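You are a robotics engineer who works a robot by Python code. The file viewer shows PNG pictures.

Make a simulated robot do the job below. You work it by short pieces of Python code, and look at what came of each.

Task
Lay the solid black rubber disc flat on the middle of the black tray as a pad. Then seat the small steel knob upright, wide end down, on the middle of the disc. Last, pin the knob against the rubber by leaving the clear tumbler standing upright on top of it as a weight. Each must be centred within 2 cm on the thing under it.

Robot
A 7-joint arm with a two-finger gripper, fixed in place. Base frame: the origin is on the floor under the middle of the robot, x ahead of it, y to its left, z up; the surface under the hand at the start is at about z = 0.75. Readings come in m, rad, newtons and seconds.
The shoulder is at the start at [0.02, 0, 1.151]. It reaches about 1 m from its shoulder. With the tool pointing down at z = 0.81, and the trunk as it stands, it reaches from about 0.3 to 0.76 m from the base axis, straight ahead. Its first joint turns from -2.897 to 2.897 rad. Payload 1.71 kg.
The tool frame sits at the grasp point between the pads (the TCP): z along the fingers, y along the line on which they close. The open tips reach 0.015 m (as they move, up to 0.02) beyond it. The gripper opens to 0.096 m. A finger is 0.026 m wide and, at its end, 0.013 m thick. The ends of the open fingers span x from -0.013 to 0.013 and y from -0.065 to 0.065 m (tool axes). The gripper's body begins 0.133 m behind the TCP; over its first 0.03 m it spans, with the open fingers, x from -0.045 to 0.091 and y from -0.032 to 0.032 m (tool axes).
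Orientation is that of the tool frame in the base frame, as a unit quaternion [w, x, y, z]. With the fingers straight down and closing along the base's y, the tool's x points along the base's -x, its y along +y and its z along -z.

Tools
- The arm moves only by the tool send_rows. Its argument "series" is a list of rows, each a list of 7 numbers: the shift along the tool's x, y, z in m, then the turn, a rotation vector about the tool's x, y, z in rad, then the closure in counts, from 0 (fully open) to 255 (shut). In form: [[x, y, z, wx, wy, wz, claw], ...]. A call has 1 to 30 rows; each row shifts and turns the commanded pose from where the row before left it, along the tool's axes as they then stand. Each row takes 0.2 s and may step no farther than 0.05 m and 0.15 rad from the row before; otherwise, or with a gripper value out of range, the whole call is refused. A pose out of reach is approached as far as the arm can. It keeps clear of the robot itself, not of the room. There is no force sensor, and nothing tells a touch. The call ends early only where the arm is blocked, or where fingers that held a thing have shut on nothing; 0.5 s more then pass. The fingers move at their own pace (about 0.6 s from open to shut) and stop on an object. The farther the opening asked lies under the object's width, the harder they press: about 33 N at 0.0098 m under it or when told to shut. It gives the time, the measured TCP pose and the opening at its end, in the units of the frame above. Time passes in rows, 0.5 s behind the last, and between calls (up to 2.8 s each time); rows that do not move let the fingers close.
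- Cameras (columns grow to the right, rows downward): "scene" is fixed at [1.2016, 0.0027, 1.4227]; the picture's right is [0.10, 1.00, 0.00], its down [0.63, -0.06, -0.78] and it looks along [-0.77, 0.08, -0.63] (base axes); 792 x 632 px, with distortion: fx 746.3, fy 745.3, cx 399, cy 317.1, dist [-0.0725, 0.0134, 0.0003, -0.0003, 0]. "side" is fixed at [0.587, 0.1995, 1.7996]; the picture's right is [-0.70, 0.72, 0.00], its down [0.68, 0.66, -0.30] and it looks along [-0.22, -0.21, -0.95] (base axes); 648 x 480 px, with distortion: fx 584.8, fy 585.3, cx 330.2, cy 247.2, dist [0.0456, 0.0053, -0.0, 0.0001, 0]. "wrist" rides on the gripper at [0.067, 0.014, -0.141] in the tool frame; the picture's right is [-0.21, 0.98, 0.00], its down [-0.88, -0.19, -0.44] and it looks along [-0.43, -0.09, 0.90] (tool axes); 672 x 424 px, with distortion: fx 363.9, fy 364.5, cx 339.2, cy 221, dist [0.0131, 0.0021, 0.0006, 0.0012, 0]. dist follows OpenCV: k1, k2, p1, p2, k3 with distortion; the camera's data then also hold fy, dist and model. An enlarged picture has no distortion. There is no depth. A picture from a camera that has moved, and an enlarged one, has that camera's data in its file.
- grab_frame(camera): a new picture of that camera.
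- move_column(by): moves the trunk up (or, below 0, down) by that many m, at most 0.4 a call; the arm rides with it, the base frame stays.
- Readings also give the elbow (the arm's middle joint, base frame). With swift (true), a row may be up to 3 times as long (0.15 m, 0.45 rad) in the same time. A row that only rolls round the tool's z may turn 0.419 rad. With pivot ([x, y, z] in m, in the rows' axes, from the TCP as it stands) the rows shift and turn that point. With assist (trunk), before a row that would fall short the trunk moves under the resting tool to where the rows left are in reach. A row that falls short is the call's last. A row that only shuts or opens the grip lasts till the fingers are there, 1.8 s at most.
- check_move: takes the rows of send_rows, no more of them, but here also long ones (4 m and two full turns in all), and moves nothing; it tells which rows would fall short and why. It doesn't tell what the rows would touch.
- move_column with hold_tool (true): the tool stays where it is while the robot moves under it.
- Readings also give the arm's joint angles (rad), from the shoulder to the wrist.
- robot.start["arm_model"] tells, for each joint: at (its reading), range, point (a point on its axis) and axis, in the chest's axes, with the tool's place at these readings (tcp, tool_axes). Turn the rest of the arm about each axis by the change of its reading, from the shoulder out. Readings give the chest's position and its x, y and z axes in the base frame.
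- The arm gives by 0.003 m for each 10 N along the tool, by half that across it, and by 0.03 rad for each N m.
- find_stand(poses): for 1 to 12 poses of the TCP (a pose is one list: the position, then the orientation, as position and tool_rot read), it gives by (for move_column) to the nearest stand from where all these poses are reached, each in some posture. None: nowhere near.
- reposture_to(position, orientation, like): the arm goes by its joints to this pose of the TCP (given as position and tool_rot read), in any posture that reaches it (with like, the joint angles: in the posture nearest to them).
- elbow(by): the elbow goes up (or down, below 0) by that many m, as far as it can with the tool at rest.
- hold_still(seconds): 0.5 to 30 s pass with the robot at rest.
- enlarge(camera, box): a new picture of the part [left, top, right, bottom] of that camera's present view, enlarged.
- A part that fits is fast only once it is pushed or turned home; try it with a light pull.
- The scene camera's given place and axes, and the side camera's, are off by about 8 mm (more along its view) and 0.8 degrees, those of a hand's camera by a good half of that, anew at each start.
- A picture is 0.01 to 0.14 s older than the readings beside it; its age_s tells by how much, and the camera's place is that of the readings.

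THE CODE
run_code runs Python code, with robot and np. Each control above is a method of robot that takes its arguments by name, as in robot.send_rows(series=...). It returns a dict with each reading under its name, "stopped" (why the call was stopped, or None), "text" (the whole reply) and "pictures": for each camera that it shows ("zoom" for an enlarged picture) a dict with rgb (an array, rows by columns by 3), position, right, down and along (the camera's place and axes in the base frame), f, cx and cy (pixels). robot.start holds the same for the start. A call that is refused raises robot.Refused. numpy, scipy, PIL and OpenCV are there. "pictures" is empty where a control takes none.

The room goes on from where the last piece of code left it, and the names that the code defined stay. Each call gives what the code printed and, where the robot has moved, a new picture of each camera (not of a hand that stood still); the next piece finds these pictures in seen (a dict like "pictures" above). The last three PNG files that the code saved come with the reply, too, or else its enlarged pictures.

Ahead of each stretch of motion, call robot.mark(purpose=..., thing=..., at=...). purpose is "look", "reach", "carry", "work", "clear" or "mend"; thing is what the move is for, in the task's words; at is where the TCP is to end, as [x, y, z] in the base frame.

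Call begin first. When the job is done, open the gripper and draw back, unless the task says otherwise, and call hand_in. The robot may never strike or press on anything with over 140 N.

Request:
begin()

```text
The code runs in /workdir/runs/start0.
time: 0.0
position: [0.5517, 0.1779, 1.037]
tool_rot: [-0.001, 0.0, 1.0, 0.0]
grip_width: 0.096
joint angles: [-0.269, 0.56, 0.096, 1.644, -0.072, 0.923, 0.393]
elbow: [0.2567, 0.0725, 1.4697]
trunk travel left (down, up): [-0.23, 0.155]
chest position: [0.0195, -0.0003, 1.1508]
chest axes: [[0.9999, -0.0002, -0.0167], [0.0002, 1.0, 0.0], [0.0167, 0.0, 0.9999]]
at 0 s; pictures: scene, wrist, side
```

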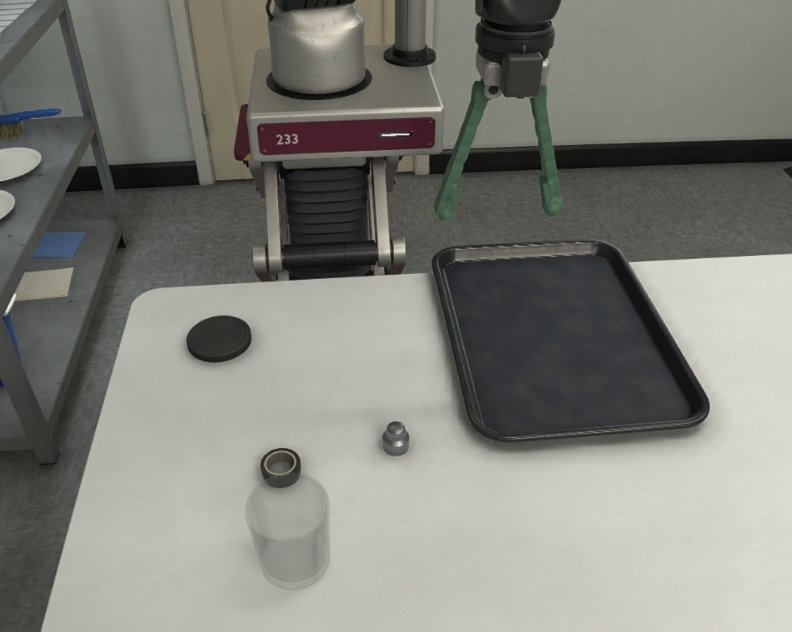

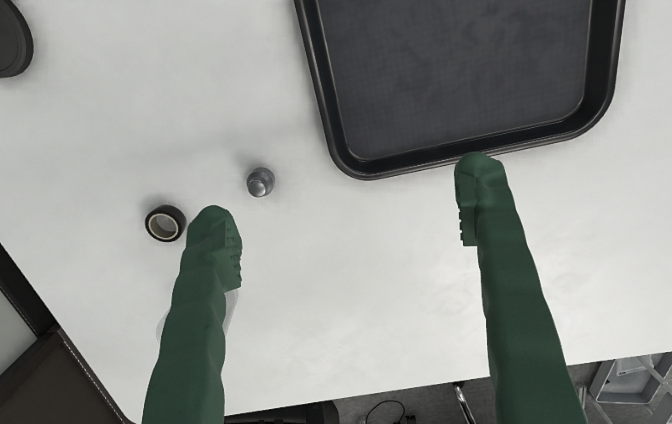

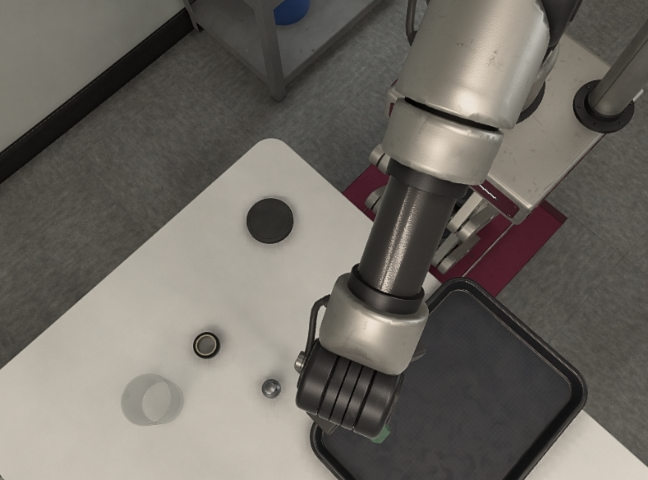

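```python
import cv2, os
from PIL import Image
S=robot.start
print({k:(v if k not in('pictures','text') else '...') for k,v in S.items()})
for c,p in S['pictures'].items():
    print(c,{k:(v if k!='rgb' else v.shape) for k,v in p.items()})
Z={}
def zoom(name,cam,box):
    r=robot.enlarge(camera=cam,box=box)
    p=r['pictures']['zoom']; Z[name]=p
    Image.fromarray(p['rgb']).save(name+'.png')
    print(name,{k:(v if k!='rgb' else v.shape) for k,v in p.items()})
    return p
zoom('sc_disc','scene',[170,298,270,378])
zoom('sc_knob','scene',[356,405,436,469])
zoom('sc_tumb','scene',[200,440,390,600])
```

```text
{'stopped': None, 'text': '...', 'time': 0.0, 'position': [0.5517, 0.1779, 1.037], 'tool_rot': [-0.001, 0.0, 1.0, 0.0], 'grip_width': 0.096, 'joint angles': [-0.269, 0.56, 0.096, 1.644, -0.072, 0.923, 0.393], 'elbow': [0.2567, 0.0725, 1.4697], 'trunk travel left (down, up)': [-0.23, 0.155], 'chest position': [0.0195, -0.0003, 1.1508], 'chest axes': [[0.9999, -0.0002, -0.0167], [0.0002, 1.0, 0.0], [0.0167, 0.0, 0.9999]], 'pictures': '...', 'arm_model': {'at': [-0.26808, 0.56077, 0.09634, 1.64445, -0.07086, 0.92415, 0.39218], 'range': [[-2.86234, 2.86234], [-1.46608, 2.05949], [-2.56563, 2.56563], [0.03491, 2.56563], [-2.86234, 2.86234], [-2.00713, 2.00713], [-3.00197, 3.00197]], 'point': [[0.0036, 0.0, -0.1689], [0.0008, 0.0, 0.0005], [0.061, 0.017, 0.1038], [0.2322, 0.0688, 0.3249], [0.3354, 0.1081, 0.2939], [0.5091, 0.178, 0.1614], [0.5115, 0.1781, 0.0914]], 'axis': [[0.0167, 0.0, -0.9999], [-0.2649, 0.9643, -0.0044], [0.4986, 0.1408, 0.8553], [-0.3431, 0.9382, 0.0455], [0.7572, 0.3049, -0.5776], [-0.3816, 0.9243, -0.0123], [0.0332, 0.0004, -0.9995]], 'slides': [False, False, False, False, False, False, False], 'tcp': [0.5177, 0.1781, -0.0955], 'tool_axes': [[-0.9995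, 0.0005, -0.0332], [0.0005, 1.0, 0.0004], [0.0332, 0.0004, -0.9995]]}}
scene {'position': array([1.2016, 0.0027, 1.4227]), 'right': array([0.0972, 0.9953, 0.    ]), 'down': array([ 0.628 , -0.0613, -0.7758]), 'along': array([-0.7721,  0.0754, -0.631 ]), 'f': 746.3, 'cx': 399.0, 'cy': 317.1, 'fy': 745.3, 'dist': array([-0.0725,  0.0134,  0.0003, -0.0003,  0.    ]), 'model': 'radial', 'age_s': 0.105, 'rgb': (632, 792, 3)}
wrist {'position': array([0.4835, 0.1935, 1.1781]), 'right': array([2.071e-01, 9.783e-01, 7.000e-04]), 'down': array([ 0.8761, -0.1858,  0.4448]), 'along': array([ 0.4352, -0.0915, -0.8956]), 'f': 363.9, 'cx': 339.2, 'cy': 221.0, 'fy': 364.5, 'dist': array([0.0131, 0.0021, 0.0006, 0.0012, 0.    ]), 'model': 'radial', 'age_s': 0.053, 'rgb': (424, 672, 3)}
side {'position': array([0.587 , 0.1995, 1.7996]), 'right': array([-0.696,  0.718,  0.   ]), 'down': array([ 0.6839,  0.6629, -0.3048]), 'along': array([-0.2188, -0.2121, -0.9524]), 'f': 584.8, 'cx': 330.2, 'cy': 247.2, 'fy': 585.3, 'dist': array([ 0.0456,  0.0053, -0.    ,  0.0001,  0.    ]), 'model': 'radial', 'age_s': 0.047, 'rgb': (480, 648, 3)}
sc_disc {'position': array([1.2016, 0.0027, 1.4227]), 'right': array([0.0972, 0.9953, 0.    ]), 'down': array([ 0.628 , -0.0613, -0.7758]), 'along': array([-0.7721,  0.0754, -0.631 ]), 'f': 5832.1, 'cx': 1801.7, 'cy': 151.5, 'age_s': 0.105, 'rgb': (632, 792, 3)}
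sc_knob {'position': array([1.2016, 0.0027, 1.4227]), 'right': array([0.0972, 0.9953, 0.    ]), 'down': array([ 0.628 , -0.0613, -0.7758]), 'along': array([-0.7721,  0.0754, -0.631 ]), 'f': 7317.9, 'cx': 425.3, 'cy': -864.1, 'age_s': 0.105, 'rgb': (632, 792, 3)}
sc_tumb {'position': array([1.2016, 0.0027, 1.4227]), 'right': array([0.0972, 0.9953, 0.    ]), 'down': array([ 0.628 , -0.0613, -0.7758]), 'along': array([-0.7721,  0.0754, -0.631 ]), 'f': 2873.1, 'cx': 801.9, 'cy': -474.8, 'age_s': 0.105, 'rgb': (632, 792, 3)}
at 0 s; pictures: sc_disc.png, sc_knob.png, sc_tumb.png
```

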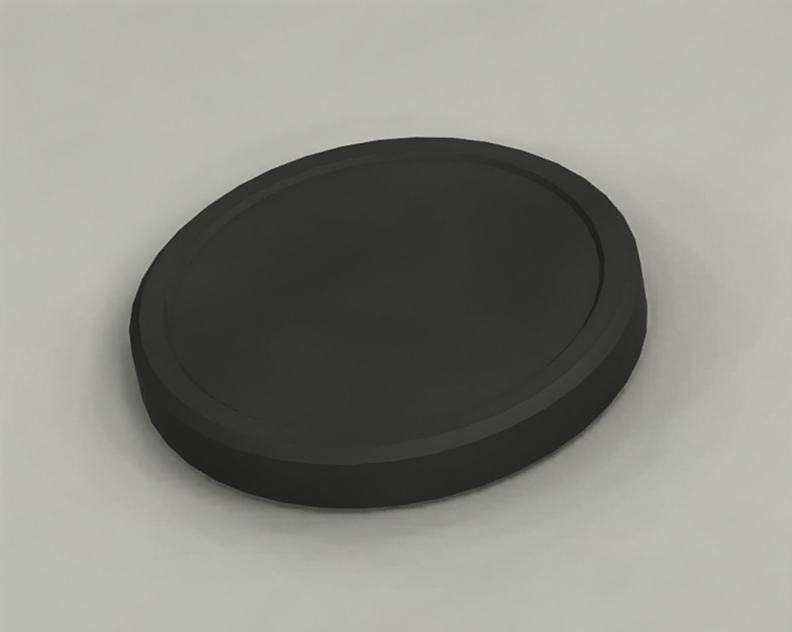

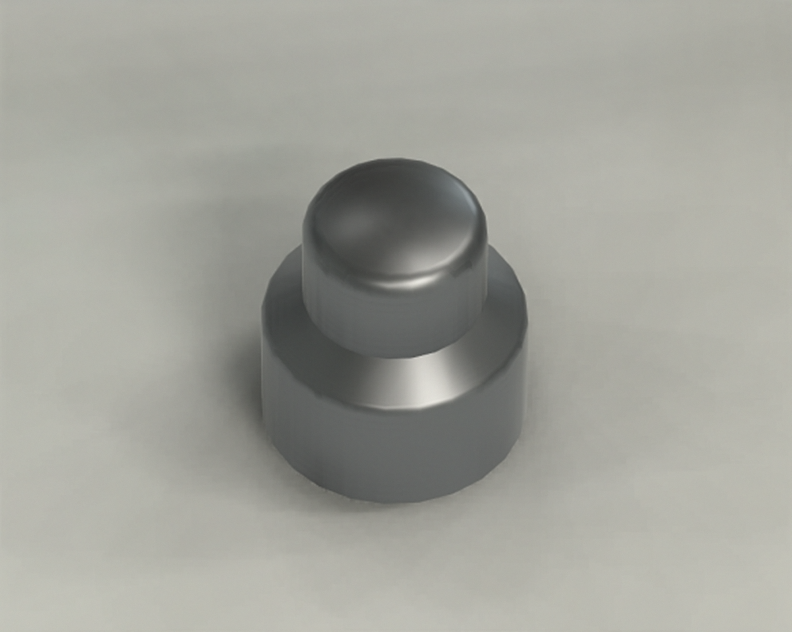

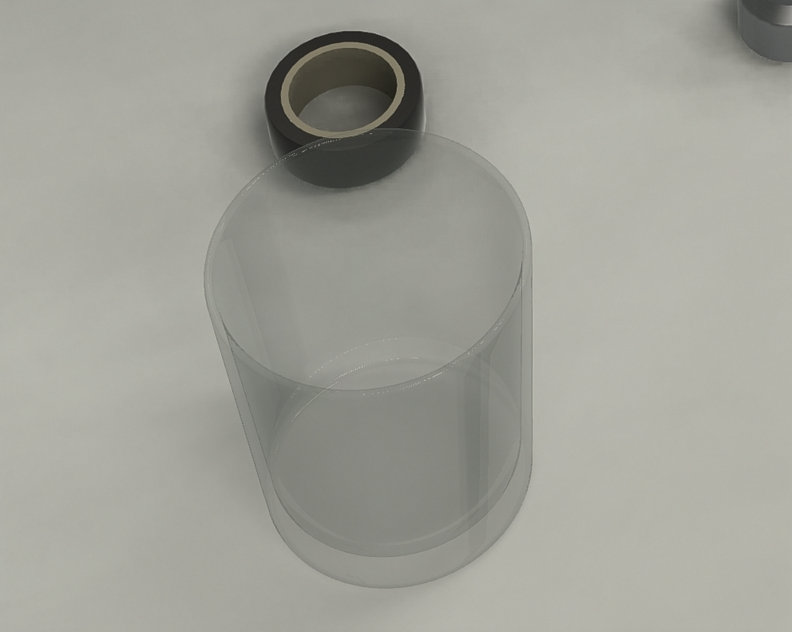

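```python
zoom('si_disc','side',[230,190,310,250])
zoom('si_knob','side',[180,320,300,410])
zoom('si_tumb','side',[105,365,200,435])
```

```text
si_disc {'position': array([0.587 , 0.1995, 1.7996]), 'right': array([-0.696,  0.718,  0.   ]), 'down': array([ 0.6839,  0.6629, -0.3048]), 'along': array([-0.2188, -0.2121, -0.9524]), 'f': 4698.1, 'cx': 806.8, 'cy': 458.7, 'age_s': 0.047, 'rgb': (481, 648, 3)}
si_knob {'position': array([0.587 , 0.1995, 1.7996]), 'right': array([-0.696,  0.718,  0.   ]), 'down': array([ 0.6839,  0.6629, -0.3048]), 'along': array([-0.2188, -0.2121, -0.9524]), 'f': 3139.2, 'cx': 806.2, 'cy': -388.9, 'age_s': 0.047, 'rgb': (481, 648, 3)}
si_tumb {'position': array([0.587 , 0.1995, 1.7996]), 'right': array([-0.696,  0.718,  0.   ]), 'down': array([ 0.6839,  0.6629, -0.3048]), 'along': array([-0.2188, -0.2121, -0.9524]), 'f': 4032.1, 'cx': 1539.4, 'cy': -804.1, 'age_s': 0.047, 'rgb': (481, 648, 3)}
at 0 s; pictures: si_disc.png, si_knob.png, si_tumb.png
```

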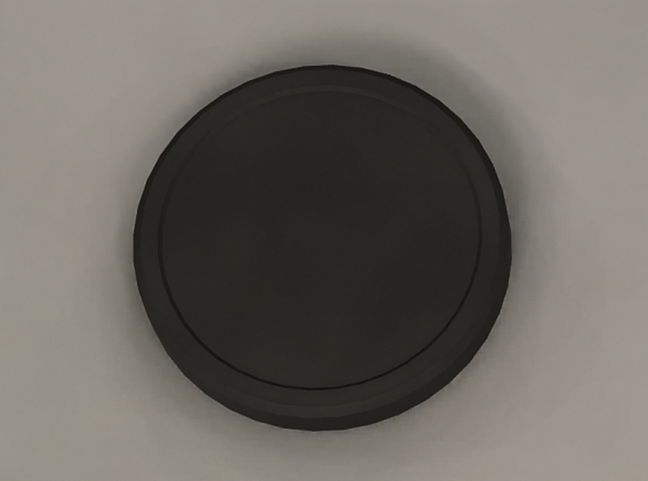

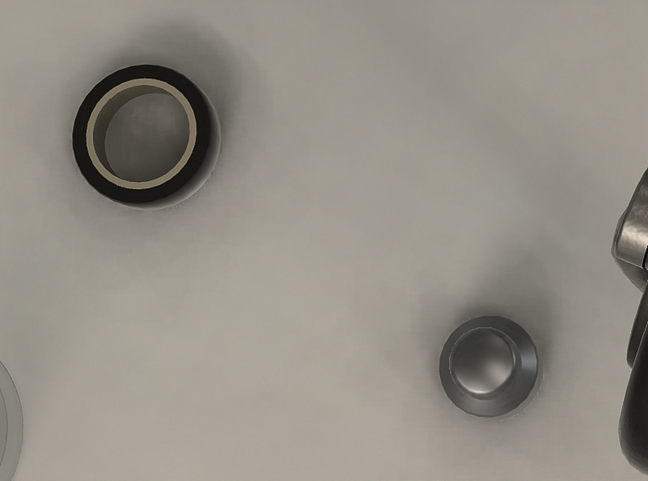

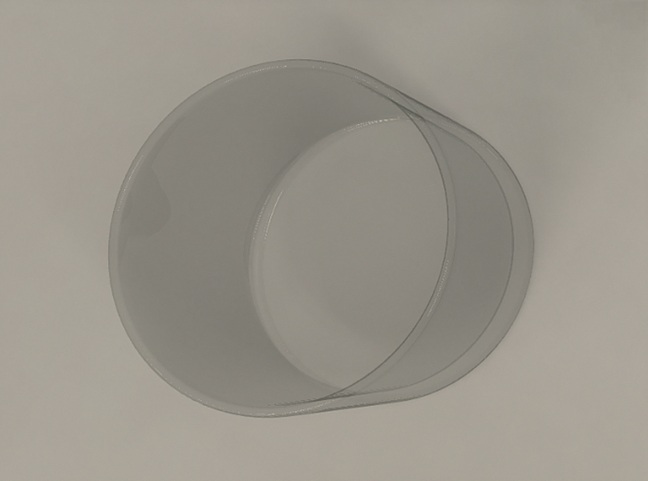

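```python
zoom('sc_tray','scene',[420,220,720,460])
zoom('si_tray','side',[300,260,600,480])
zoom('wr_knob','wrist',[130,145,300,252])
```

```text
sc_tray {'position': array([1.2016, 0.0027, 1.4227]), 'right': array([0.0972, 0.9953, 0.    ]), 'down': array([ 0.628 , -0.0613, -0.7758]), 'along': array([-0.7721,  0.0754, -0.631 ]), 'f': 1933.0, 'cx': -53.8, 'cy': 255.7, 'age_s': 0.105, 'rgb': (632, 792, 3)}
si_tray {'position': array([0.587 , 0.1995, 1.7996]), 'right': array([-0.696,  0.718,  0.   ]), 'down': array([ 0.6839,  0.6629, -0.3048]), 'along': array([-0.2188, -0.2121, -0.9524]), 'f': 1274.4, 'cx': 65.8, 'cy': -25.0, 'age_s': 0.047, 'rgb': (481, 648, 3)}
wr_knob {'position': array([0.4835, 0.1935, 1.1781]), 'right': array([2.071e-01, 9.783e-01, 7.000e-04]), 'down': array([ 0.8761, -0.1858,  0.4448]), 'along': array([ 0.4352, -0.0915, -0.8956]), 'f': 1439.4, 'cx': 826.1, 'cy': 300.0, 'age_s': 0.053, 'rgb': (422, 672, 3)}
at 0 s; pictures: sc_tray.png, si_tray.png, wr_knob.png
```

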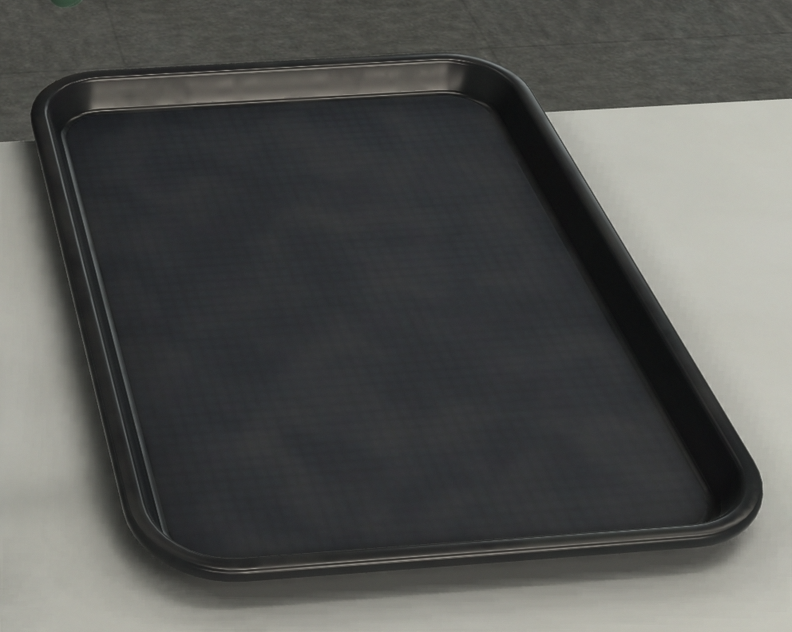

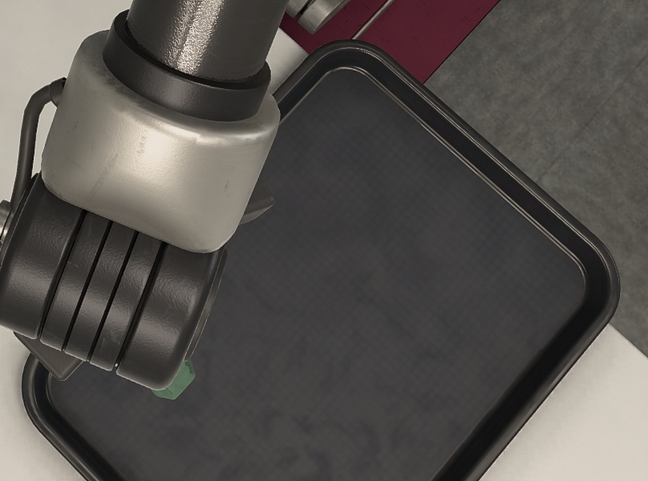

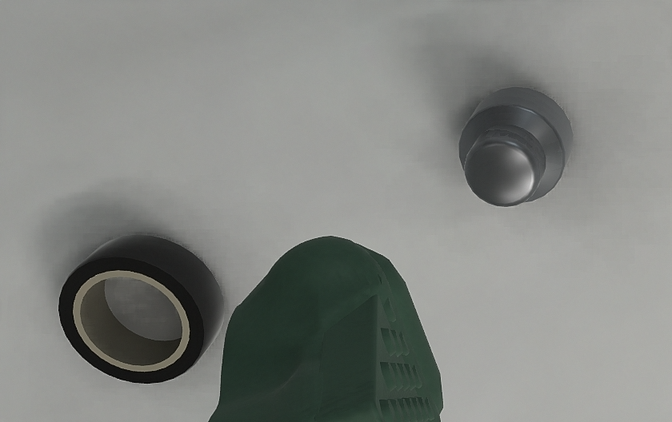

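```python
from scipy.spatial.transform import Rotation as Rot
from scipy.optimize import least_squares
np.set_printoptions(precision=4,suppress=True)
def Rm(p): return np.array([p['right'],p['down'],p['along']],float)
def K(p): return np.array([[p['f'],0,p['cx']],[0,p.get('fy',p['f']),p['cy']],[0,0,1]],float)
def D(p): return np.array(p.get('dist',np.zeros(5)),float)
def ray(p,uv):
    n=cv2.undistortPoints(np.array([[uv]],float),K(p),D(p))[0,0]
    d=Rm(p).T@np.array([n[0],n[1],1]); return np.array(p['position'],float),d/np.linalg.norm(d)
def onz(p,uv,z):
    o,d=ray(p,uv); return o+d*(z-o[2])/d[2]
def proj(p,X):
    X=np.atleast_2d(X); c=(X-p['position'])@Rm(p).T
    return cv2.projectPoints(c,np.zeros(3),np.zeros(3),K(p),D(p))[0][:,0]
def tri(obs):
    A=np.zeros((3,3));b=np.zeros(3);rs=[]
    for p,uv in obs:
        o,d=ray(p,uv);M=np.eye(3)-np.outer(d,d);A+=M;b+=M@o;rs.append((o,M))
    X=np.linalg.solve(A,b); return X,[np.round(M@(o-X),4) for o,M in rs]
print('knob top',tri([(Z['sc_knob'],(394,220)),(Z['si_knob'],(482,361)),(Z['wr_knob'],(500,174))]))
print('tape top',tri([(Z['sc_tumb'],(343,90)),(Z['si_knob'],(141,133)),(Z['wr_knob'],(131,320))]))
print('disc top',tri([(Z['sc_disc'],(385,295)),(Z['si_disc'],(320,238))]))
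print('tumb top',tri([(Z['sc_tumb'],(368,262)),(Z['si_tumb'],(283,238))]))
print('tumb bot',tri([(Z['sc_tumb'],(398,462)),(Z['si_tumb'],(388,255))]))
for z in (0.75,0.77,0.78):
  print(z)
  for n,uv in [('sc_knob',(394,220)),('si_knob',(482,361)),('wr_knob',(500,174)),('sc_tumb',(343,90)),('si_knob',(141,133)),('wr_knob',(131,320))]:
    print(n,onz(Z[n],uv,z))
```

```text
knob top (array([0.6105, 0.0648, 0.7749]), [array([ 0.0002, -0.0081, -0.0009]), array([-0.007 ,  0.0068, -0.001 ]), array([0.0068, 0.0013, 0.0019])])
tape top (array([ 0.6389, -0.071 ,  0.7608]), [array([ 0.0014, -0.0072, -0.0003]), array([-0.0079,  0.0069, -0.0021]), array([0.0066, 0.0003, 0.0024])])
disc top (array([ 0.3838, -0.1669,  0.7387]), [array([-0.0005, -0.0064,  0.0023]), array([ 0.0005,  0.0064, -0.0023])])
tumb top (array([ 0.7518, -0.0569,  0.8236]), [array([-0.0009, -0.0057,  0.0013]), array([ 0.0009,  0.0057, -0.0013])])
tumb bot (array([ 0.7509, -0.0573,  0.7342]), [array([-0.001 , -0.0057,  0.0012]), array([ 0.001 ,  0.0057, -0.0012])])
0.75
sc_knob [0.5888 0.0587 0.75  ]
si_knob [0.6038 0.0686 0.75  ]
wr_knob [0.6262 0.0575 0.75  ]
sc_tumb [ 0.6314 -0.0794  0.75  ]
si_knob [ 0.6313 -0.0663  0.75  ]
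wr_knob [ 0.6506 -0.0791  0.75  ]
0.77
sc_knob [0.607 0.057 0.77 ]
si_knob [0.6035 0.0711 0.77  ]
wr_knob [0.6195 0.0639 0.77  ]
sc_tumb [ 0.6483 -0.077   0.77  ]
si_knob [ 0.6305 -0.0613  0.77  ]
wr_knob [ 0.6428 -0.0663  0.77  ]
0.78
sc_knob [0.6162 0.0562 0.78  ]
si_knob [0.6034 0.0723 0.78  ]
wr_knob [0.6162 0.0671 0.78  ]
sc_tumb [ 0.6568 -0.0757  0.78  ]
si_knob [ 0.6301 -0.0587  0.78  ]
wr_knob [ 0.6389 -0.06    0.78  ]
at 0 s; pictures: none, as the robot has not moved
```

```python
zoom('sc_fing','scene',[400,70,600,230])
zoom('sc_fing2','scene',[425,150,575,230])
zoom('wr_all','wrist',[0,0,672,424])
```

```text
sc_fing {'position': array([1.2016, 0.0027, 1.4227]), 'right': array([0.0972, 0.9953, 0.    ]), 'down': array([ 0.628 , -0.0613, -0.7758]), 'along': array([-0.7721,  0.0754, -0.631 ]), 'f': 2884.7, 'cx': 0.1, 'cy': 969.6, 'age_s': 0.105, 'rgb': (632, 792, 3)}
sc_fing2 {'position': array([1.2016, 0.0027, 1.4227]), 'right': array([0.0972, 0.9953, 0.    ]), 'down': array([ 0.628 , -0.0613, -0.7758]), 'along': array([-0.7721,  0.0754, -0.631 ]), 'f': 3905.2, 'cx': -136.4, 'cy': 985.7, 'age_s': 0.105, 'rgb': (632, 792, 3)}
wr_all {'position': array([0.4835, 0.1935, 1.1781]), 'right': array([0.2071, 0.9783, 0.0007]), 'down': array([ 0.8761, -0.1858,  0.4448]), 'along': array([ 0.4352, -0.0915, -0.8956]), 'f': 364.8, 'cx': 340.1, 'cy': 220.2, 'age_s': 0.053, 'rgb': (422, 672, 3)}
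at 0 s; pictures: sc_fing.png, sc_fing2.png, wr_all.png
```

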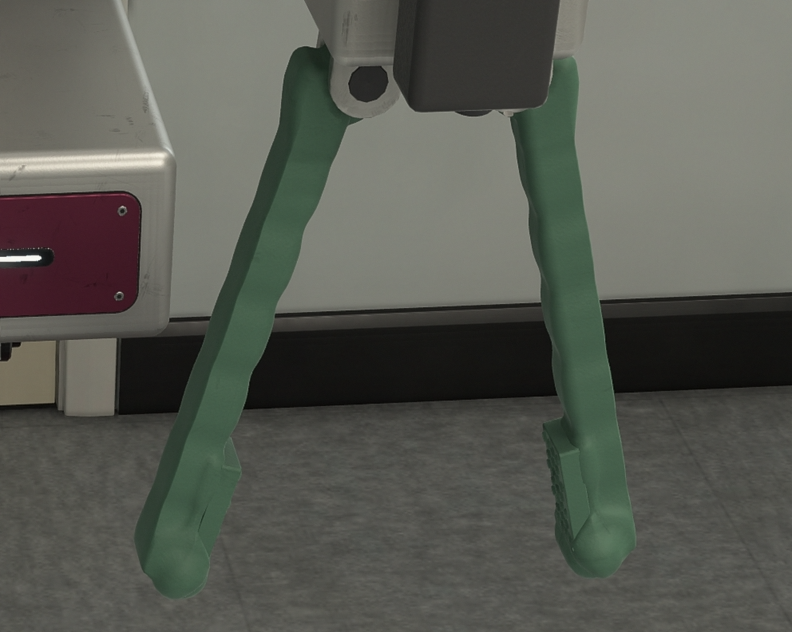

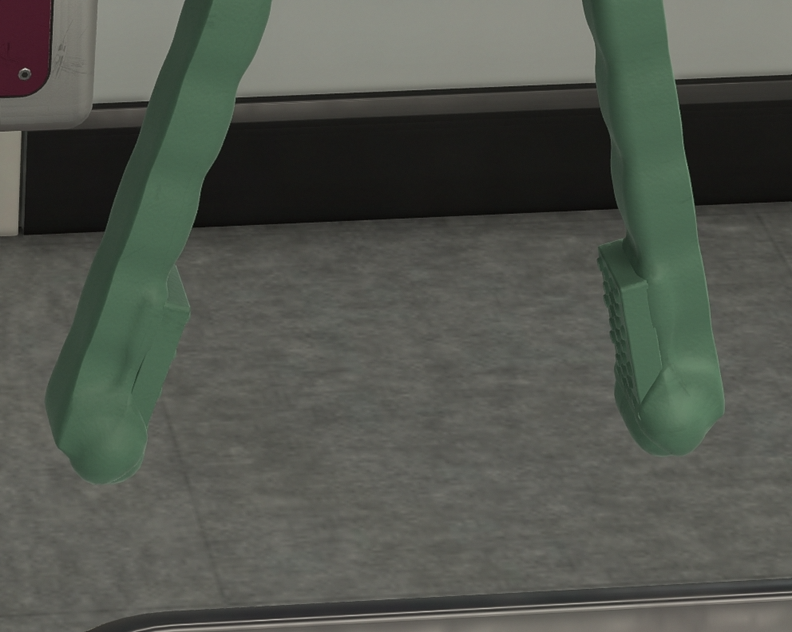

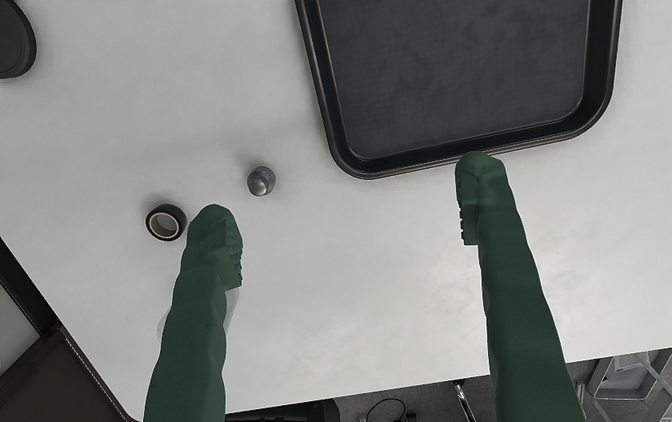

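```python
zoom('wr_fL','wrist',[140,195,300,300])
zoom('wr_fR','wrist',[410,145,570,255])
zoom('sc_fR','scene',[522,168,582,220])
```

```text
wr_fL {'position': array([0.4835, 0.1935, 1.1781]), 'right': array([0.2071, 0.9783, 0.0007]), 'down': array([ 0.8761, -0.1858,  0.4448]), 'along': array([ 0.4352, -0.0915, -0.8956]), 'f': 1468.0, 'cx': 815.8, 'cy': 104.5, 'age_s': 0.053, 'rgb': (422, 672, 3)}
wr_fR {'position': array([0.4835, 0.1935, 1.1781]), 'right': array([0.2071, 0.9783, 0.0007]), 'down': array([ 0.8761, -0.1858,  0.4448]), 'along': array([ 0.4352, -0.0915, -0.8956]), 'f': 1401.0, 'cx': -241.1, 'cy': 291.7, 'age_s': 0.053, 'rgb': (422, 672, 3)}
sc_fR {'position': array([1.2016, 0.0027, 1.4227]), 'right': array([0.0972, 0.9953, 0.    ]), 'down': array([ 0.628 , -0.0613, -0.7758]), 'along': array([-0.7721,  0.0754, -0.631 ]), 'f': 8931.3, 'cx': -1445.8, 'cy': 1800.3, 'age_s': 0.105, 'rgb': (632, 792, 3)}
at 0 s; pictures: wr_fL.png, wr_fR.png, sc_fR.png
```

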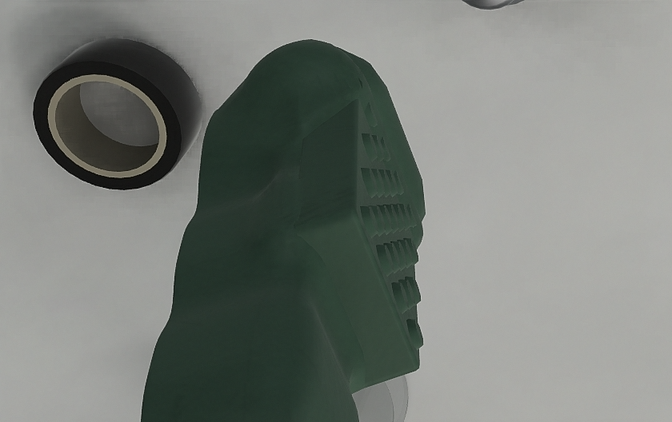

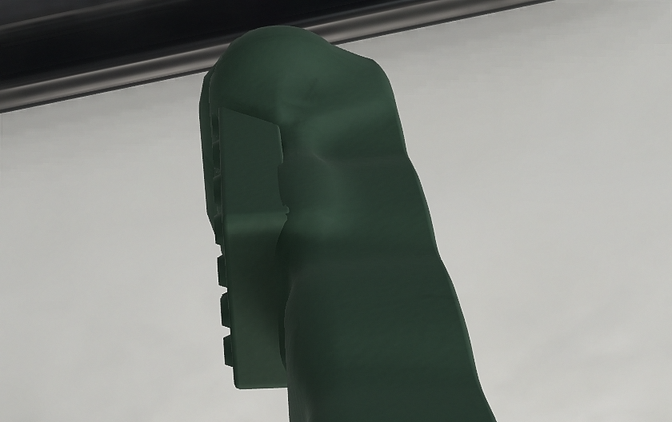

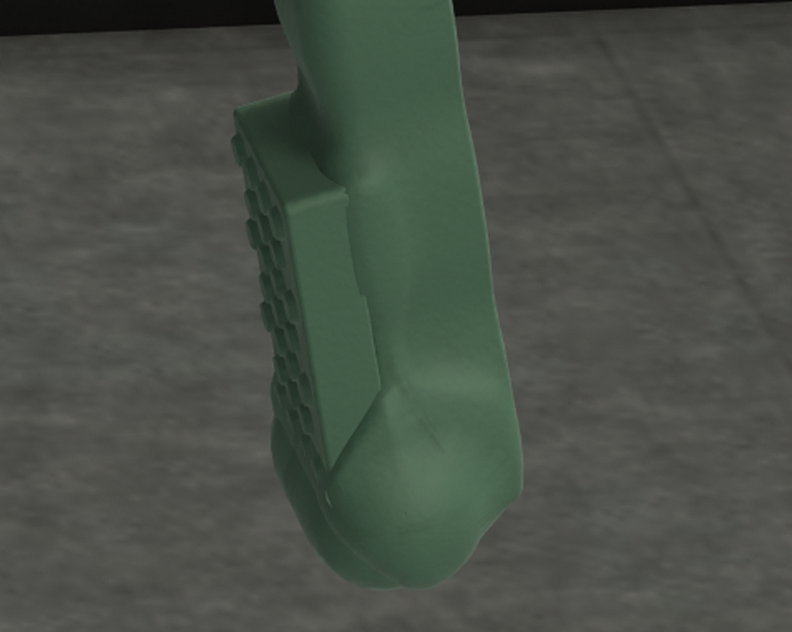

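```python
zoom('sc_fL','scene',[418,172,478,224])
zoom('sc_piv','scene',[460,20,570,110])
zoom('wr_disc','wrist',[0,0,140,88])
```

```text
sc_fL {'position': array([1.2016, 0.0027, 1.4227]), 'right': array([0.0972, 0.9953, 0.    ]), 'down': array([ 0.628 , -0.0613, -0.7758]), 'along': array([-0.7721,  0.0754, -0.631 ]), 'f': 8987.9, 'cx': -196.3, 'cy': 1756.6, 'age_s': 0.105, 'rgb': (632, 792, 3)}
sc_piv {'position': array([1.2016, 0.0027, 1.4227]), 'right': array([0.0972, 0.9953, 0.    ]), 'down': array([ 0.628 , -0.0613, -0.7758]), 'along': array([-0.7721,  0.0754, -0.631 ]), 'f': 5045.7, 'cx': -399.0, 'cy': 2043.1, 'age_s': 0.105, 'rgb': (632, 792, 3)}
wr_disc {'position': array([0.4835, 0.1935, 1.1781]), 'right': array([0.2071, 0.9783, 0.0007]), 'down': array([ 0.8761, -0.1858,  0.4448]), 'along': array([ 0.4352, -0.0915, -0.8956]), 'f': 1751.0, 'cx': 1619.6, 'cy': 1054.5, 'age_s': 0.053, 'rgb': (422, 672, 3)}
at 0 s; pictures: sc_fL.png, sc_piv.png, wr_disc.png
```

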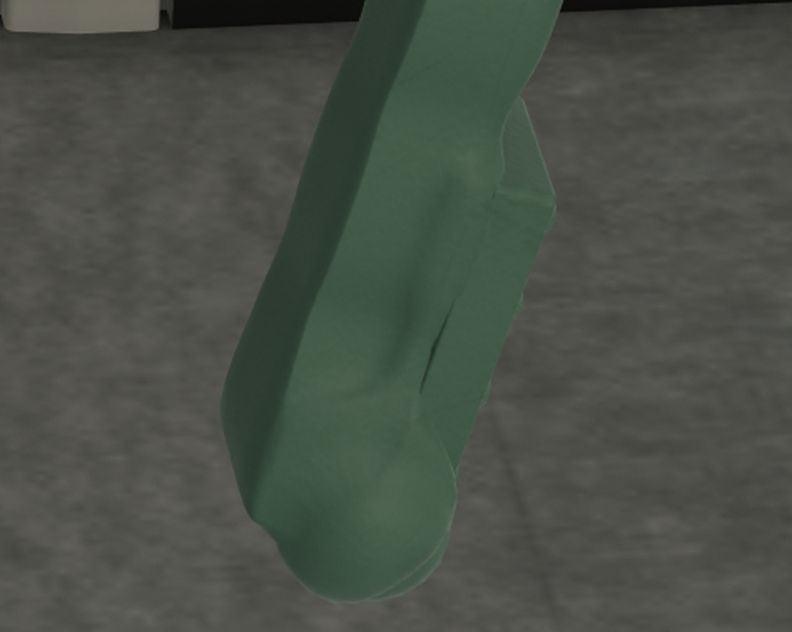

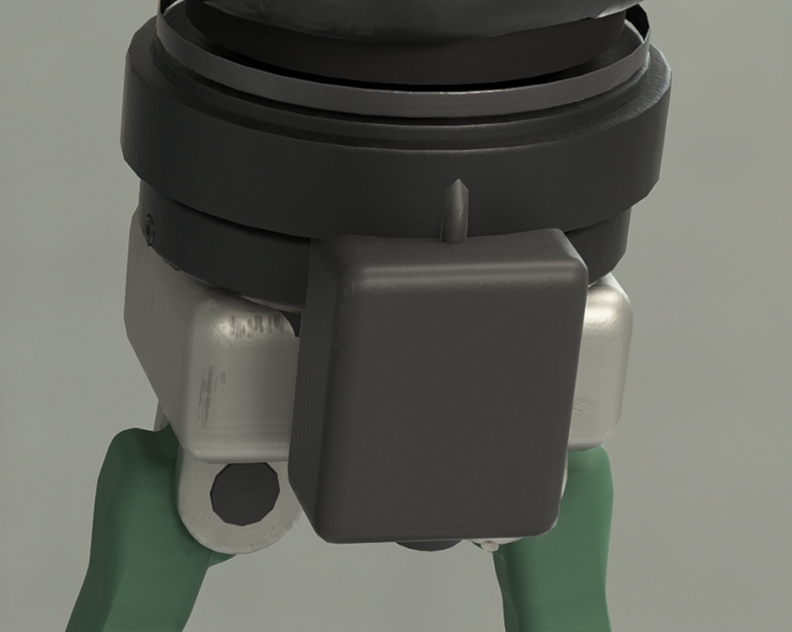

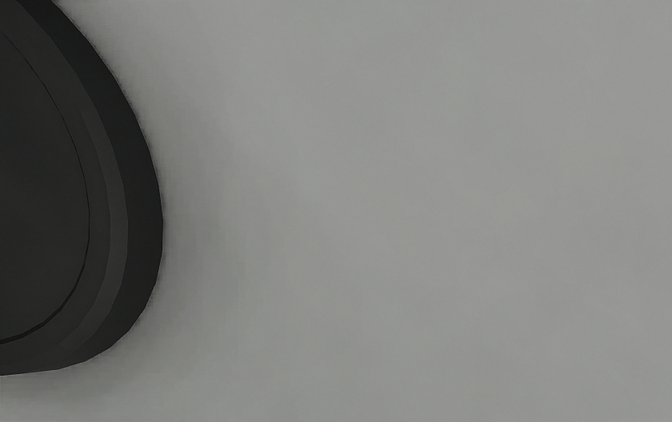

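```python
from scipy.ndimage import map_coordinates, gaussian_filter
def Rq(q): return Rot.from_quat([q[1],q[2],q[3],q[0]]).as_matrix()
# picture meta: name -> (camera, station)
META={n:({'sc':'scene','si':'side','wr':'wrist'}[n[:2]],0) for n in Z}
ST={0:(np.array(S['position']),Rq(S['tool_rot']))}
P={} ; PRI={}
def addp(n,v,s=None):
    P[n]=np.array(v,float).ravel()
    if s is not None: PRI[n]=(P[n].copy(),np.broadcast_to(np.array(s,float),P[n].shape).copy())
d=np.radians
addp('scene',np.zeros(6),[.005,.005,.009,d(.5),d(.5),d(.5)])
addp('side',np.zeros(6),[.005,.005,.009,d(.5),d(.5),d(.5)])
addp('wrist',np.zeros(6),[.003,.003,.005,d(.3),d(.3),d(.3)])
def addst(k): addp('st%d'%k,np.zeros(6),[.0004]*3+[.0015]*3)
addst(0)
addp('zt',[0.75],0.02)
addp('disc',[0.384,-0.167],.05); addp('discg',[0.044,0.012,0.0015,0.037],[.01,.005,.001,.01])
addp('knob',[0.61,0.065],.05); addp('knobg',[0.016,0.016,0.011,0.034,0.0015],[.005,.005,.005,.01,.0007])
addp('tape',[0.639,-0.071],.05); addp('tapeg',[0.0185,0.019],.01)
addp('tumb',[0.751,-0.057],.05); addp('tumbg',[0.039,0.041,0.09],.02)
addp('pad',[0.01,0.045,-0.018],.02)
def stpose(k,P):
    t,R=ST[k]; e=P['st%d'%k]; dR=Rot.from_rotvec(e[3:]).as_matrix()
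    return t+e[:3],dR@R,dR
def cam(n,P=P):
    p=Z[n]; c,k=META[n]; e=P[c]; R=Rm(p)
    u,_,vt=np.linalg.svd(R);R=u@vt
    pos=np.array(p['position'])+R.T@e[:3]; R2=Rot.from_rotvec(e[3:]).as_matrix().T@R
    if c=='wrist':
        t,_,dR=stpose(k,P); pos=t+dR@(pos-ST[k][0]); R2=R2@dR.T
    q=dict(p); q.update(position=pos,right=R2[0],down=R2[1],along=R2[2]); return q
def pj(q,X):
    if 'dist' in q: return proj(q,X)
    c=(np.atleast_2d(X)-q['position'])@Rm(q).T
    return c[:,:2]/c[:,2:]*q['f']+[q['cx'],q['cy']]
TH=np.linspace(0,2*np.pi,240,endpoint=False); CS=np.c_[np.cos(TH),np.sin(TH),0*TH]
def circ(xy,z,r): return CS*r+[xy[0],xy[1],z]
def m_disc(P,xy,z):
    r,h,c,ri=P['discg']; return np.vstack([circ(xy,z,r-c*0.7),circ(xy,z+c*0.7,r),circ(xy,z+h-c,r),circ(xy,z+h,r-c)])
def m_kbase(P,xy,z):
    g=P['knobg']; return np.vstack([circ(xy,z+0.0005,g[0]),circ(xy,z+g[1],g[0])])
def m_ktop(P,xy,z):
    g=P['knobg']; return np.vstack([circ(xy,z+g[3]-g[4],g[2]),circ(xy,z+g[3],g[2]-g[4]),circ(xy,z+g[3]-.3*g[4],g[2]-.3*g[4])])
M={'disc':lambda P:m_disc(P,P['disc'],P['zt'][0]),
   'discin':lambda P:circ(P['disc'],P['zt'][0]+P['discg'][1],P['discg'][3]),
   'kbase':lambda P:m_kbase(P,P['knob'],P['zt'][0]),
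   'ktop':lambda P:m_ktop(P,P['knob'],P['zt'][0]),
   'tape':lambda P:circ(P['tape'],P['zt'][0]+P['tapeg'][1],P['tapeg'][0]),
   'tbot':lambda P:circ(P['tumb'],P['zt'][0],P['tumbg'][0]),
   'ttop':lambda P:circ(P['tumb'],P['zt'][0]+P['tumbg'][2],P['tumbg'][1])}
OBS={}  # (pic,model)->pts on convex outline
PTS=[]  # (pic, fn(P)->X, uv, sigma px)
def hulld(pp,x):
    h=cv2.convexHull(pp.astype(np.float32),returnPoints=False)[:,0]; H=pp[h]
    e=np.roll(H,-1,0)-H; L=np.linalg.norm(e,axis=1); ok=L>1e-3
    n=np.c_[e[:,1],-e[:,0]][ok]/L[ok,None]; H=H[ok]
    n*=np.sign(((H-pp.mean(0))*n).sum(1))[:,None]
    return (x@n.T-(H*n).sum(1)).max(1)
def padfn(k,sx,sy,nm='pad'):
    def f(P):
        t,R,_=stpose(k,P); return t+R@(P[nm]*[sx,sy,1])
    return f
def resid(P,detail=False):
    out=[];cc={}
    def C(n):
        if n not in cc: cc[n]=cam(n,P)
        return cc[n]
    for (n,m),x in OBS.items():
        r=hulld(pj(C(n),M[m](P)),x); sg=max(0.7,Z[n]['f']/ (2500 if META[n][0]!='wrist' else 1200))*np.sqrt(max(1,len(x)/8))
        out.append(r/sg)
        if detail: print(n,m,len(x),'rms px %.2f mean %.2f'%(np.sqrt((r**2).mean()),r.mean()))
    for n,f,uv,sg in PTS:
        r=pj(C(n),f(P))[0]-uv; out.append(r/sg)
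        if detail: print(n,uv,r.round(1))
    for n,(v,s) in PRI.items(): out.append((P[n]-v)/s)
    return np.concatenate(out)
def solve(free=None,show=True):
    names=free or list(P); sz=[len(P[n]) for n in names]; ix=np.cumsum([0]+sz)
    def un(x):
        Q=dict(P); Q.update({n:x[ix[i]:ix[i+1]] for i,n in enumerate(names)}); return Q
    x0=np.concatenate([P[n] for n in names])
    f=lambda x:resid(un(x))
    def jac(x):
        f0=f(x); return np.array([(f(x+np.eye(len(x))[i]*2e-5)-f0)/2e-5 for i in range(len(x))]).T
    r=least_squares(f,x0,jac=jac,x_scale=0.001,loss='soft_l1',f_scale=2,max_nfev=40)
    P.update(un(r.x)); sd=np.sqrt(np.diag(np.linalg.inv(r.jac.T@r.jac)))
    if show:
        print('cost',r.cost)
        for i,n in enumerate(names): print(n,P[n],'+-',sd[ix[i]:ix[i+1]])
def ob(n,m,pts): OBS[(n,m)]=np.array(pts,float)
ob('sc_disc','disc',[(130,325),(200,215),(300,158),(430,137),(560,166),(634,240),(647,320),(600,412),(480,486),(350,508),(220,484),(150,420)])
ob('si_disc','disc',[(133,245),(185,122),(325,65),(455,115),(512,245),(460,374),(320,431),(185,372)])
ob('wr_disc','disc',[(60,5),(118,82),(150,150),(163,225),(152,298),(110,350),(55,370),(5,375)])
ob('sc_knob','kbase',[(261,325),(272,278),(295,250),(495,248),(520,285),(528,325),(524,415),(490,470),(396,502),(300,472),(264,420)])
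ob('sc_knob','ktop',[(302,228),(320,188),(355,165),(395,158),(440,167),(470,190),(487,228)])
ob('si_knob','kbase',[(439,366),(489,316),(539,366),(489,417),(454,331),(524,402)])
ob('si_knob','ktop',[(449,362),(483,327),(459,337),(460,387)])
ob('wr_knob','kbase',[(459,148),(475,107),(520,87),(558,104),(572,136),(560,178)])
ob('wr_knob','ktop',[(464,172),(476,197),(502,207),(525,199)])
ob('sc_tumb','tape',[(281,95),(343,42),(405,85),(343,138),(300,58),(388,56)])
ob('si_knob','tape',[(86,135),(141,78),(196,132),(141,189)])
ob('wr_knob','tape',[(74,308),(120,271),(189,332),(143,370)])
ob('sc_tumb','ttop',[(204,280),(245,190),(385,128),(490,162),(532,245),(480,345),(350,392),(250,360)])
ob('sc_tumb','tbot',[(275,520),(320,570),(390,588),(460,570),(515,520),(532,470)])
ob('si_tumb','ttop',[(108,255),(160,122),(298,59),(400,100),(456,225),(400,358),(270,417),(150,365)])
ob('si_tumb','tbot',[(490,146),(525,200),(534,250),(515,320),(460,380)])
PTS+= [('sc_fR',padfn(0,-1,1),np.array((288,207)),6),('sc_fR',padfn(0,1,1),np.array((235,109)),6),
       ('sc_fL',padfn(0,-1,-1),np.array((556,200)),6),('sc_fL',padfn(0,1,-1),np.array((521,96)),8),
       ('wr_fL',padfn(0,1,-1),np.array((358,212)),6),('wr_fL',padfn(0,-1,-1),np.array((420,370)),3),
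       ('wr_fR',padfn(0,1,1),np.array((225,222)),6),('wr_fR',padfn(0,-1,1),np.array((235,389)),3)]
solve(); resid(P,True);
```

```text
cost 35.88506474373519
scene [ 0.0038  0.0005 -0.0083  0.0049  0.0063 -0.001 ] +- [0.0026 0.0036 0.0063 0.0026 0.0029 0.0026]
side [-0.0032  0.0026  0.0019 -0.0014 -0.0113 -0.0011] +- [0.0034 0.0032 0.0061 0.003  0.0032 0.0033]
wrist [-0.0028  0.0023  0.0035  0.0026 -0.0006  0.0041] +- [0.0005 0.0017 0.0031 0.0037 0.0027 0.0028]
st0 [-0.     -0.     -0.      0.0002  0.0002 -0.0003] +- [0.0004 0.0004 0.0004 0.0014 0.0015 0.0015]
zt [0.7503] +- [0.0055]
disc [ 0.4032 -0.1596] +- [0.0021 0.0032]
discg [0.0442 0.0134 0.0019 0.037 ] +- [0.0004 0.0015 0.0009 0.01  ]
knob [0.6158 0.0656] +- [0.0013 0.0012]
knobg [0.0159 0.0157 0.0108 0.0323 0.0013] +- [0.0002 0.0008 0.0002 0.0008 0.0007]
tape [ 0.6439 -0.0693] +- [0.0016 0.0023]
tapeg [0.018  0.0173] +- [0.0002 0.0005]
tumb [ 0.7616 -0.0528] +- [0.0022 0.0022]
tumbg [0.0348 0.0397 0.0927] +- [0.0004 0.0004 0.0011]
pad [ 0.0087  0.0418 -0.0258] +- [0.0002 0.0004 0.0036]
sc_disc disc 12 rms px 1.16 mean -0.24
si_disc disc 8 rms px 1.16 mean -0.25
wr_disc disc 8 rms px 1.09 mean 0.22
sc_knob kbase 11 rms px 1.56 mean 1.12
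sc_knob ktop 7 rms px 1.01 mean -0.06
si_knob kbase 6 rms px 2.13 mean -1.84
si_knob ktop 4 rms px 0.78 mean -0.45
wr_knob kbase 6 rms px 1.00 mean 0.70
wr_knob ktop 4 rms px 1.09 mean 0.46
sc_tumb tape 6 rms px 0.98 mean 0.22
si_knob tape 4 rms px 0.53 mean 0.27
wr_knob tape 4 rms px 0.70 mean -0.62
sc_tumb ttop 8 rms px 1.60 mean -0.52
sc_tumb tbot 6 rms px 0.75 mean -0.24
si_tumb ttop 8 rms px 1.49 mean 0.80
si_tumb tbot 5 rms px 0.79 mean 0.44
sc_fR [288 207] [0.6 0.7]
sc_fR [235 109] [ 2.2 -1.2]
sc_fL [556 200] [ 0.2 -0.1]
sc_fL [521  96] [0.8 1.7]
wr_fL [358 212] [-2.   1.7]
wr_fL [420 370] [ 0.2 -0.4]
wr_fR [225 222] [-2.7 -0.3]
wr_fR [235 389] [-0.1  0.3]
at 0 s; pictures: none, as the robot has not moved
```

```python
def rrect(xy,yaw,a,b,r,z):
    c=CS[:,:2]*r+np.sign(CS[:,:2]+1e-9)*[a-r,b-r]
    R=np.array([[np.cos(yaw),-np.sin(yaw)],[np.sin(yaw),np.cos(yaw)]])
    return np.c_[c@R.T+xy,np.full(len(c),z)]
addp('tray',[0.45,0.30,0.],[.05,.05,.2]); addp('trayg',[0.19,0.14,0.035,0.02,0.003],[.05,.05,.02,.01,.002]); addp('trayf',[0.165,0.115,0.015,0.003],[.05,.05,.02,.005])
def m_tray(P):
    t=P['tray'];g=P['trayg'];z=P['zt'][0]+g[3];e=g[4]
    return np.vstack([rrect(t[:2],t[2],g[0]-e+e*np.cos(a),g[1]-e+e*np.cos(a),g[2]-e+e*np.cos(a),z+e*np.sin(a))[::3] for a in (-1.1,-.55,0,.55,1.1)])
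M['tray']=m_tray
M['trayf']=lambda P:rrect(P['tray'][:2],P['tray'][2],*P['trayf'][:3],P['zt'][0]+P['trayf'][3])
zoom('wr_tray','wrist',[285,0,635,200])
ob('sc_tray','tray',[(31,115),(45,86),(90,69),(250,62),(440,54),(500,65),(528,88),(548,113),(762,490),(748,527),(705,548),(450,565),(230,581),(165,565),(128,525),(35,141)])
ob('si_tray','tray',[(352,39),(385,48),(500,148),(600,237),(620,285),(610,322),(492,478),(305,56),(22,395),(30,430),(68,478)])
q=Z['wr_tray']
ob('wr_tray','tray',[proj(q,onz(S['pictures']['wrist'],uv,0.77))[0] for uv in [(294,2),(327,145),(342,171),(370,180),(440,167),(570,140),(600,122),(613,95),(624,2)]])
solve(['tray','trayg']); 
def overlay(n,ms,fn=None,sc=1):
    im=np.ascontiguousarray(Z[n]['rgb'].copy()); q=cam(n)
    if sc!=1: im=cv2.resize(im,None,fx=sc,fy=sc,interpolation=cv2.INTER_CUBIC)
    for m in ms:
        pp=(pj(q,M[m](P) if isinstance(m,str) else m)+.5)*sc-.5; h=cv2.convexHull(pp.astype(np.float32))
        cv2.polylines(im,[np.round(h*16).astype(np.int32)],True,(255,40,40),1,cv2.LINE_AA,4)
        if isinstance(m,str):
            for x in OBS.get((n,m),[]): cv2.circle(im,tuple(np.round((x+.5)*sc-.5).astype(int).tolist()),2,(0,255,0),-1)
    Image.fromarray(im).save(fn or 'o_'+n+'.png')
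for n in ('sc_tray','si_tray','wr_tray'): overlay(n,['tray','trayf'])
```

```text
wr_tray {'position': array([0.4835, 0.1935, 1.1781]), 'right': array([0.2071, 0.9783, 0.0007]), 'down': array([ 0.8761, -0.1858,  0.4448]), 'along': array([ 0.4352, -0.0915, -0.8956]), 'f': 706.0, 'cx': 105.0, 'cy': 426.9, 'age_s': 0.053, 'rgb': (422, 672, 3)}
Traceback (most recent call last):
  File "code8", line 83, in <lambda>
    f=lambda x:resid(un(x))
               ~~~~~^^^^^^^
  File "code8", line 70, in resid
    r=hulld(pj(C(n),M[m](P)),x); sg=max(0.7,Z[n]['f']/ (2500 if META[n][0]!='wrist' else 1200))*np.sqrt(max(1,len(x)/8))
               ~^^^
  File "code8", line 67, in C
    if n not in cc: cc[n]=cam(n,P)
                          ~~~^^^^^
  File "code8", line 27, in cam
    p=Z[n]; c,k=META[n]; e=P[c]; R=Rm(p)
                ~~~~^^^
KeyError: 'wr_tray'
at 0 s; pictures: wr_tray.png
```

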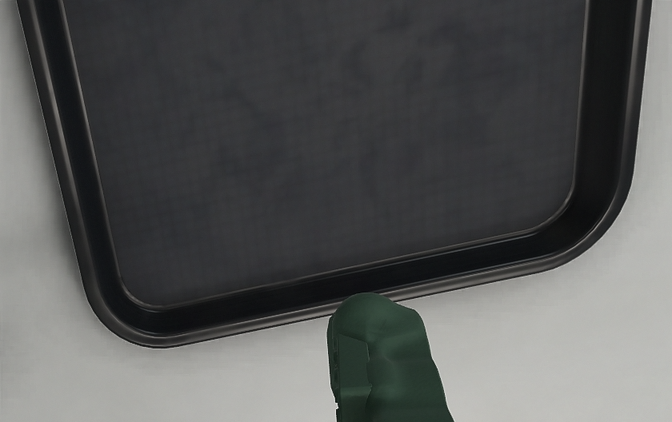

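```python
META['wr_tray']=('wrist',0)
CUR=0
def zoom(name,cam_,box,save=True):
    r=robot.enlarge(camera=cam_,box=[int(round(b)) for b in box])
    p=r['pictures']['zoom']; Z[name]=p; META[name]=(cam_,CUR)
    if save: Image.fromarray(p['rgb']).save(name+'.png')
    return p
ob('wr_tray','tray',[(17,2),(81,280),(105,328),(160,349),(300,324),(420,298),(555,269),(610,238),(632,185),(651,2)])
ob('wr_tray','trayf',[(63,2),(121,280),(133,301),(155,307),(360,266),(545,227),(565,214),(573,195),(589,2)])
ob('sc_tray','trayf',[(63,131),(72,117),(95,110),(250,102),(440,92),(475,99),(493,111),(165,535)])
ob('si_tray','trayf',[(346,68),(368,75),(470,165),(575,260),(585,283),(579,303),(436,478),(325,75)])
solve(['tray','trayg','trayf'],show=False); solve(); resid(P,True)
def overlay(n,ms,fn=None,sc=1):
    im=np.ascontiguousarray(Z[n]['rgb'].copy()); q=cam(n)
    if sc!=1: im=cv2.resize(im,None,fx=sc,fy=sc,interpolation=cv2.INTER_CUBIC)
    for m in ms:
        pp=(pj(q,M[m](P) if isinstance(m,str) else m)+.5)*sc-.5; h=cv2.convexHull(pp.astype(np.float32))
        cv2.polylines(im,[np.round(h*16).astype(np.int32)],True,(255,40,40),1,cv2.LINE_AA,4)
        if isinstance(m,str):
            for x in OBS.get((n,m),[]): cv2.circle(im,tuple(np.round((x+.5)*sc-.5).astype(int).tolist()),2,(0,255,0),-1)
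    Image.fromarray(im).save(fn or 'o_'+n+'.png')
for n in ('sc_tray','si_tray','wr_tray'): overlay(n,['tray','trayf'])
```

```text
cost 141.99007599335425
scene [ 0.0042 -0.0016 -0.009   0.0006  0.0058 -0.0023] +- [0.0024 0.0036 0.0064 0.0019 0.0026 0.0023]
side [-0.0068  0.0018  0.0024 -0.0022 -0.0079 -0.0036] +- [0.0032 0.0028 0.0062 0.0025 0.0029 0.0032]
wrist [-0.0028  0.0022  0.0062  0.005  -0.001   0.0037] +- [0.0004 0.0018 0.0032 0.0034 0.0024 0.0027]
st0 [-0.     -0.     -0.      0.0003  0.0004 -0.0003] +- [0.0004 0.0004 0.0004 0.0014 0.0015 0.0015]
zt [0.7474] +- [0.0055]
disc [ 0.403  -0.1604] +- [0.002  0.0032]
discg [0.0444 0.0123 0.0016 0.037 ] +- [0.0004 0.0012 0.0007 0.01  ]
knob [0.6158 0.0657] +- [0.0012 0.0012]
knobg [0.0159 0.016  0.0109 0.0324 0.0012] +- [0.0002 0.0008 0.0002 0.0008 0.0007]
tape [ 0.644  -0.0695] +- [0.0015 0.0023]
tapeg [0.018  0.0172] +- [0.0002 0.0005]
tumb [ 0.7618 -0.0529] +- [0.0022 0.0022]
tumbg [0.0349 0.0397 0.0935] +- [0.0004 0.0004 0.001 ]
pad [ 0.0086  0.0415 -0.0247] +- [0.0002 0.0004 0.0037]
tray [0.4318 0.309  0.0013] +- [0.0017 0.0014 0.0033]
trayg [0.2086 0.1544 0.0497 0.0188 0.0009] +- [0.0019 0.0014 0.0011 0.0007 0.0012]
trayf [0.1858 0.1327 0.0234 0.0043] +- [0.0018 0.0012 0.0011 0.001 ]
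sc_disc disc 12 rms px 1.05 mean 0.16
si_disc disc 8 rms px 1.39 mean -0.34
wr_disc disc 8 rms px 1.07 mean 0.07
sc_knob kbase 11 rms px 2.33 mean 1.37
sc_knob ktop 7 rms px 1.47 mean -0.29
si_knob kbase 6 rms px 2.08 mean -1.69
si_knob ktop 4 rms px 1.09 mean -0.47
wr_knob kbase 6 rms px 0.91 mean 0.47
wr_knob ktop 4 rms px 1.36 mean 0.63
sc_tumb tape 6 rms px 1.01 mean 0.28
si_knob tape 4 rms px 0.63 mean 0.26
wr_knob tape 4 rms px 0.80 mean -0.71
sc_tumb ttop 8 rms px 1.69 mean -0.36
sc_tumb tbot 6 rms px 0.73 mean -0.26
si_tumb ttop 8 rms px 1.35 mean 0.60
si_tumb tbot 5 rms px 0.90 mean 0.51
sc_tray tray 16 rms px 1.36 mean -0.18
si_tray tray 11 rms px 3.70 mean 1.87
wr_tray tray 10 rms px 2.28 mean 0.17
wr_tray trayf 9 rms px 1.38 mean -0.08
sc_tray trayf 8 rms px 1.00 mean 0.51
si_tray trayf 8 rms px 1.23 mean -0.36
sc_fR [288 207] [-5.2  2.4]
sc_fR [235 109] [-2.4  1. ]
sc_fL [556 200] [4.5 0.5]
sc_fL [521  96] [5.7 2.8]
wr_fL [358 212] [-3.4  1.8]
wr_fL [420 370] [-1.3  0.1]
wr_fR [225 222] [-0.5 -0.8]
wr_fR [235 389] [2.1 0.2]
at 0 s; pictures: o_sc_tray.png, o_si_tray.png, o_wr_tray.png
```

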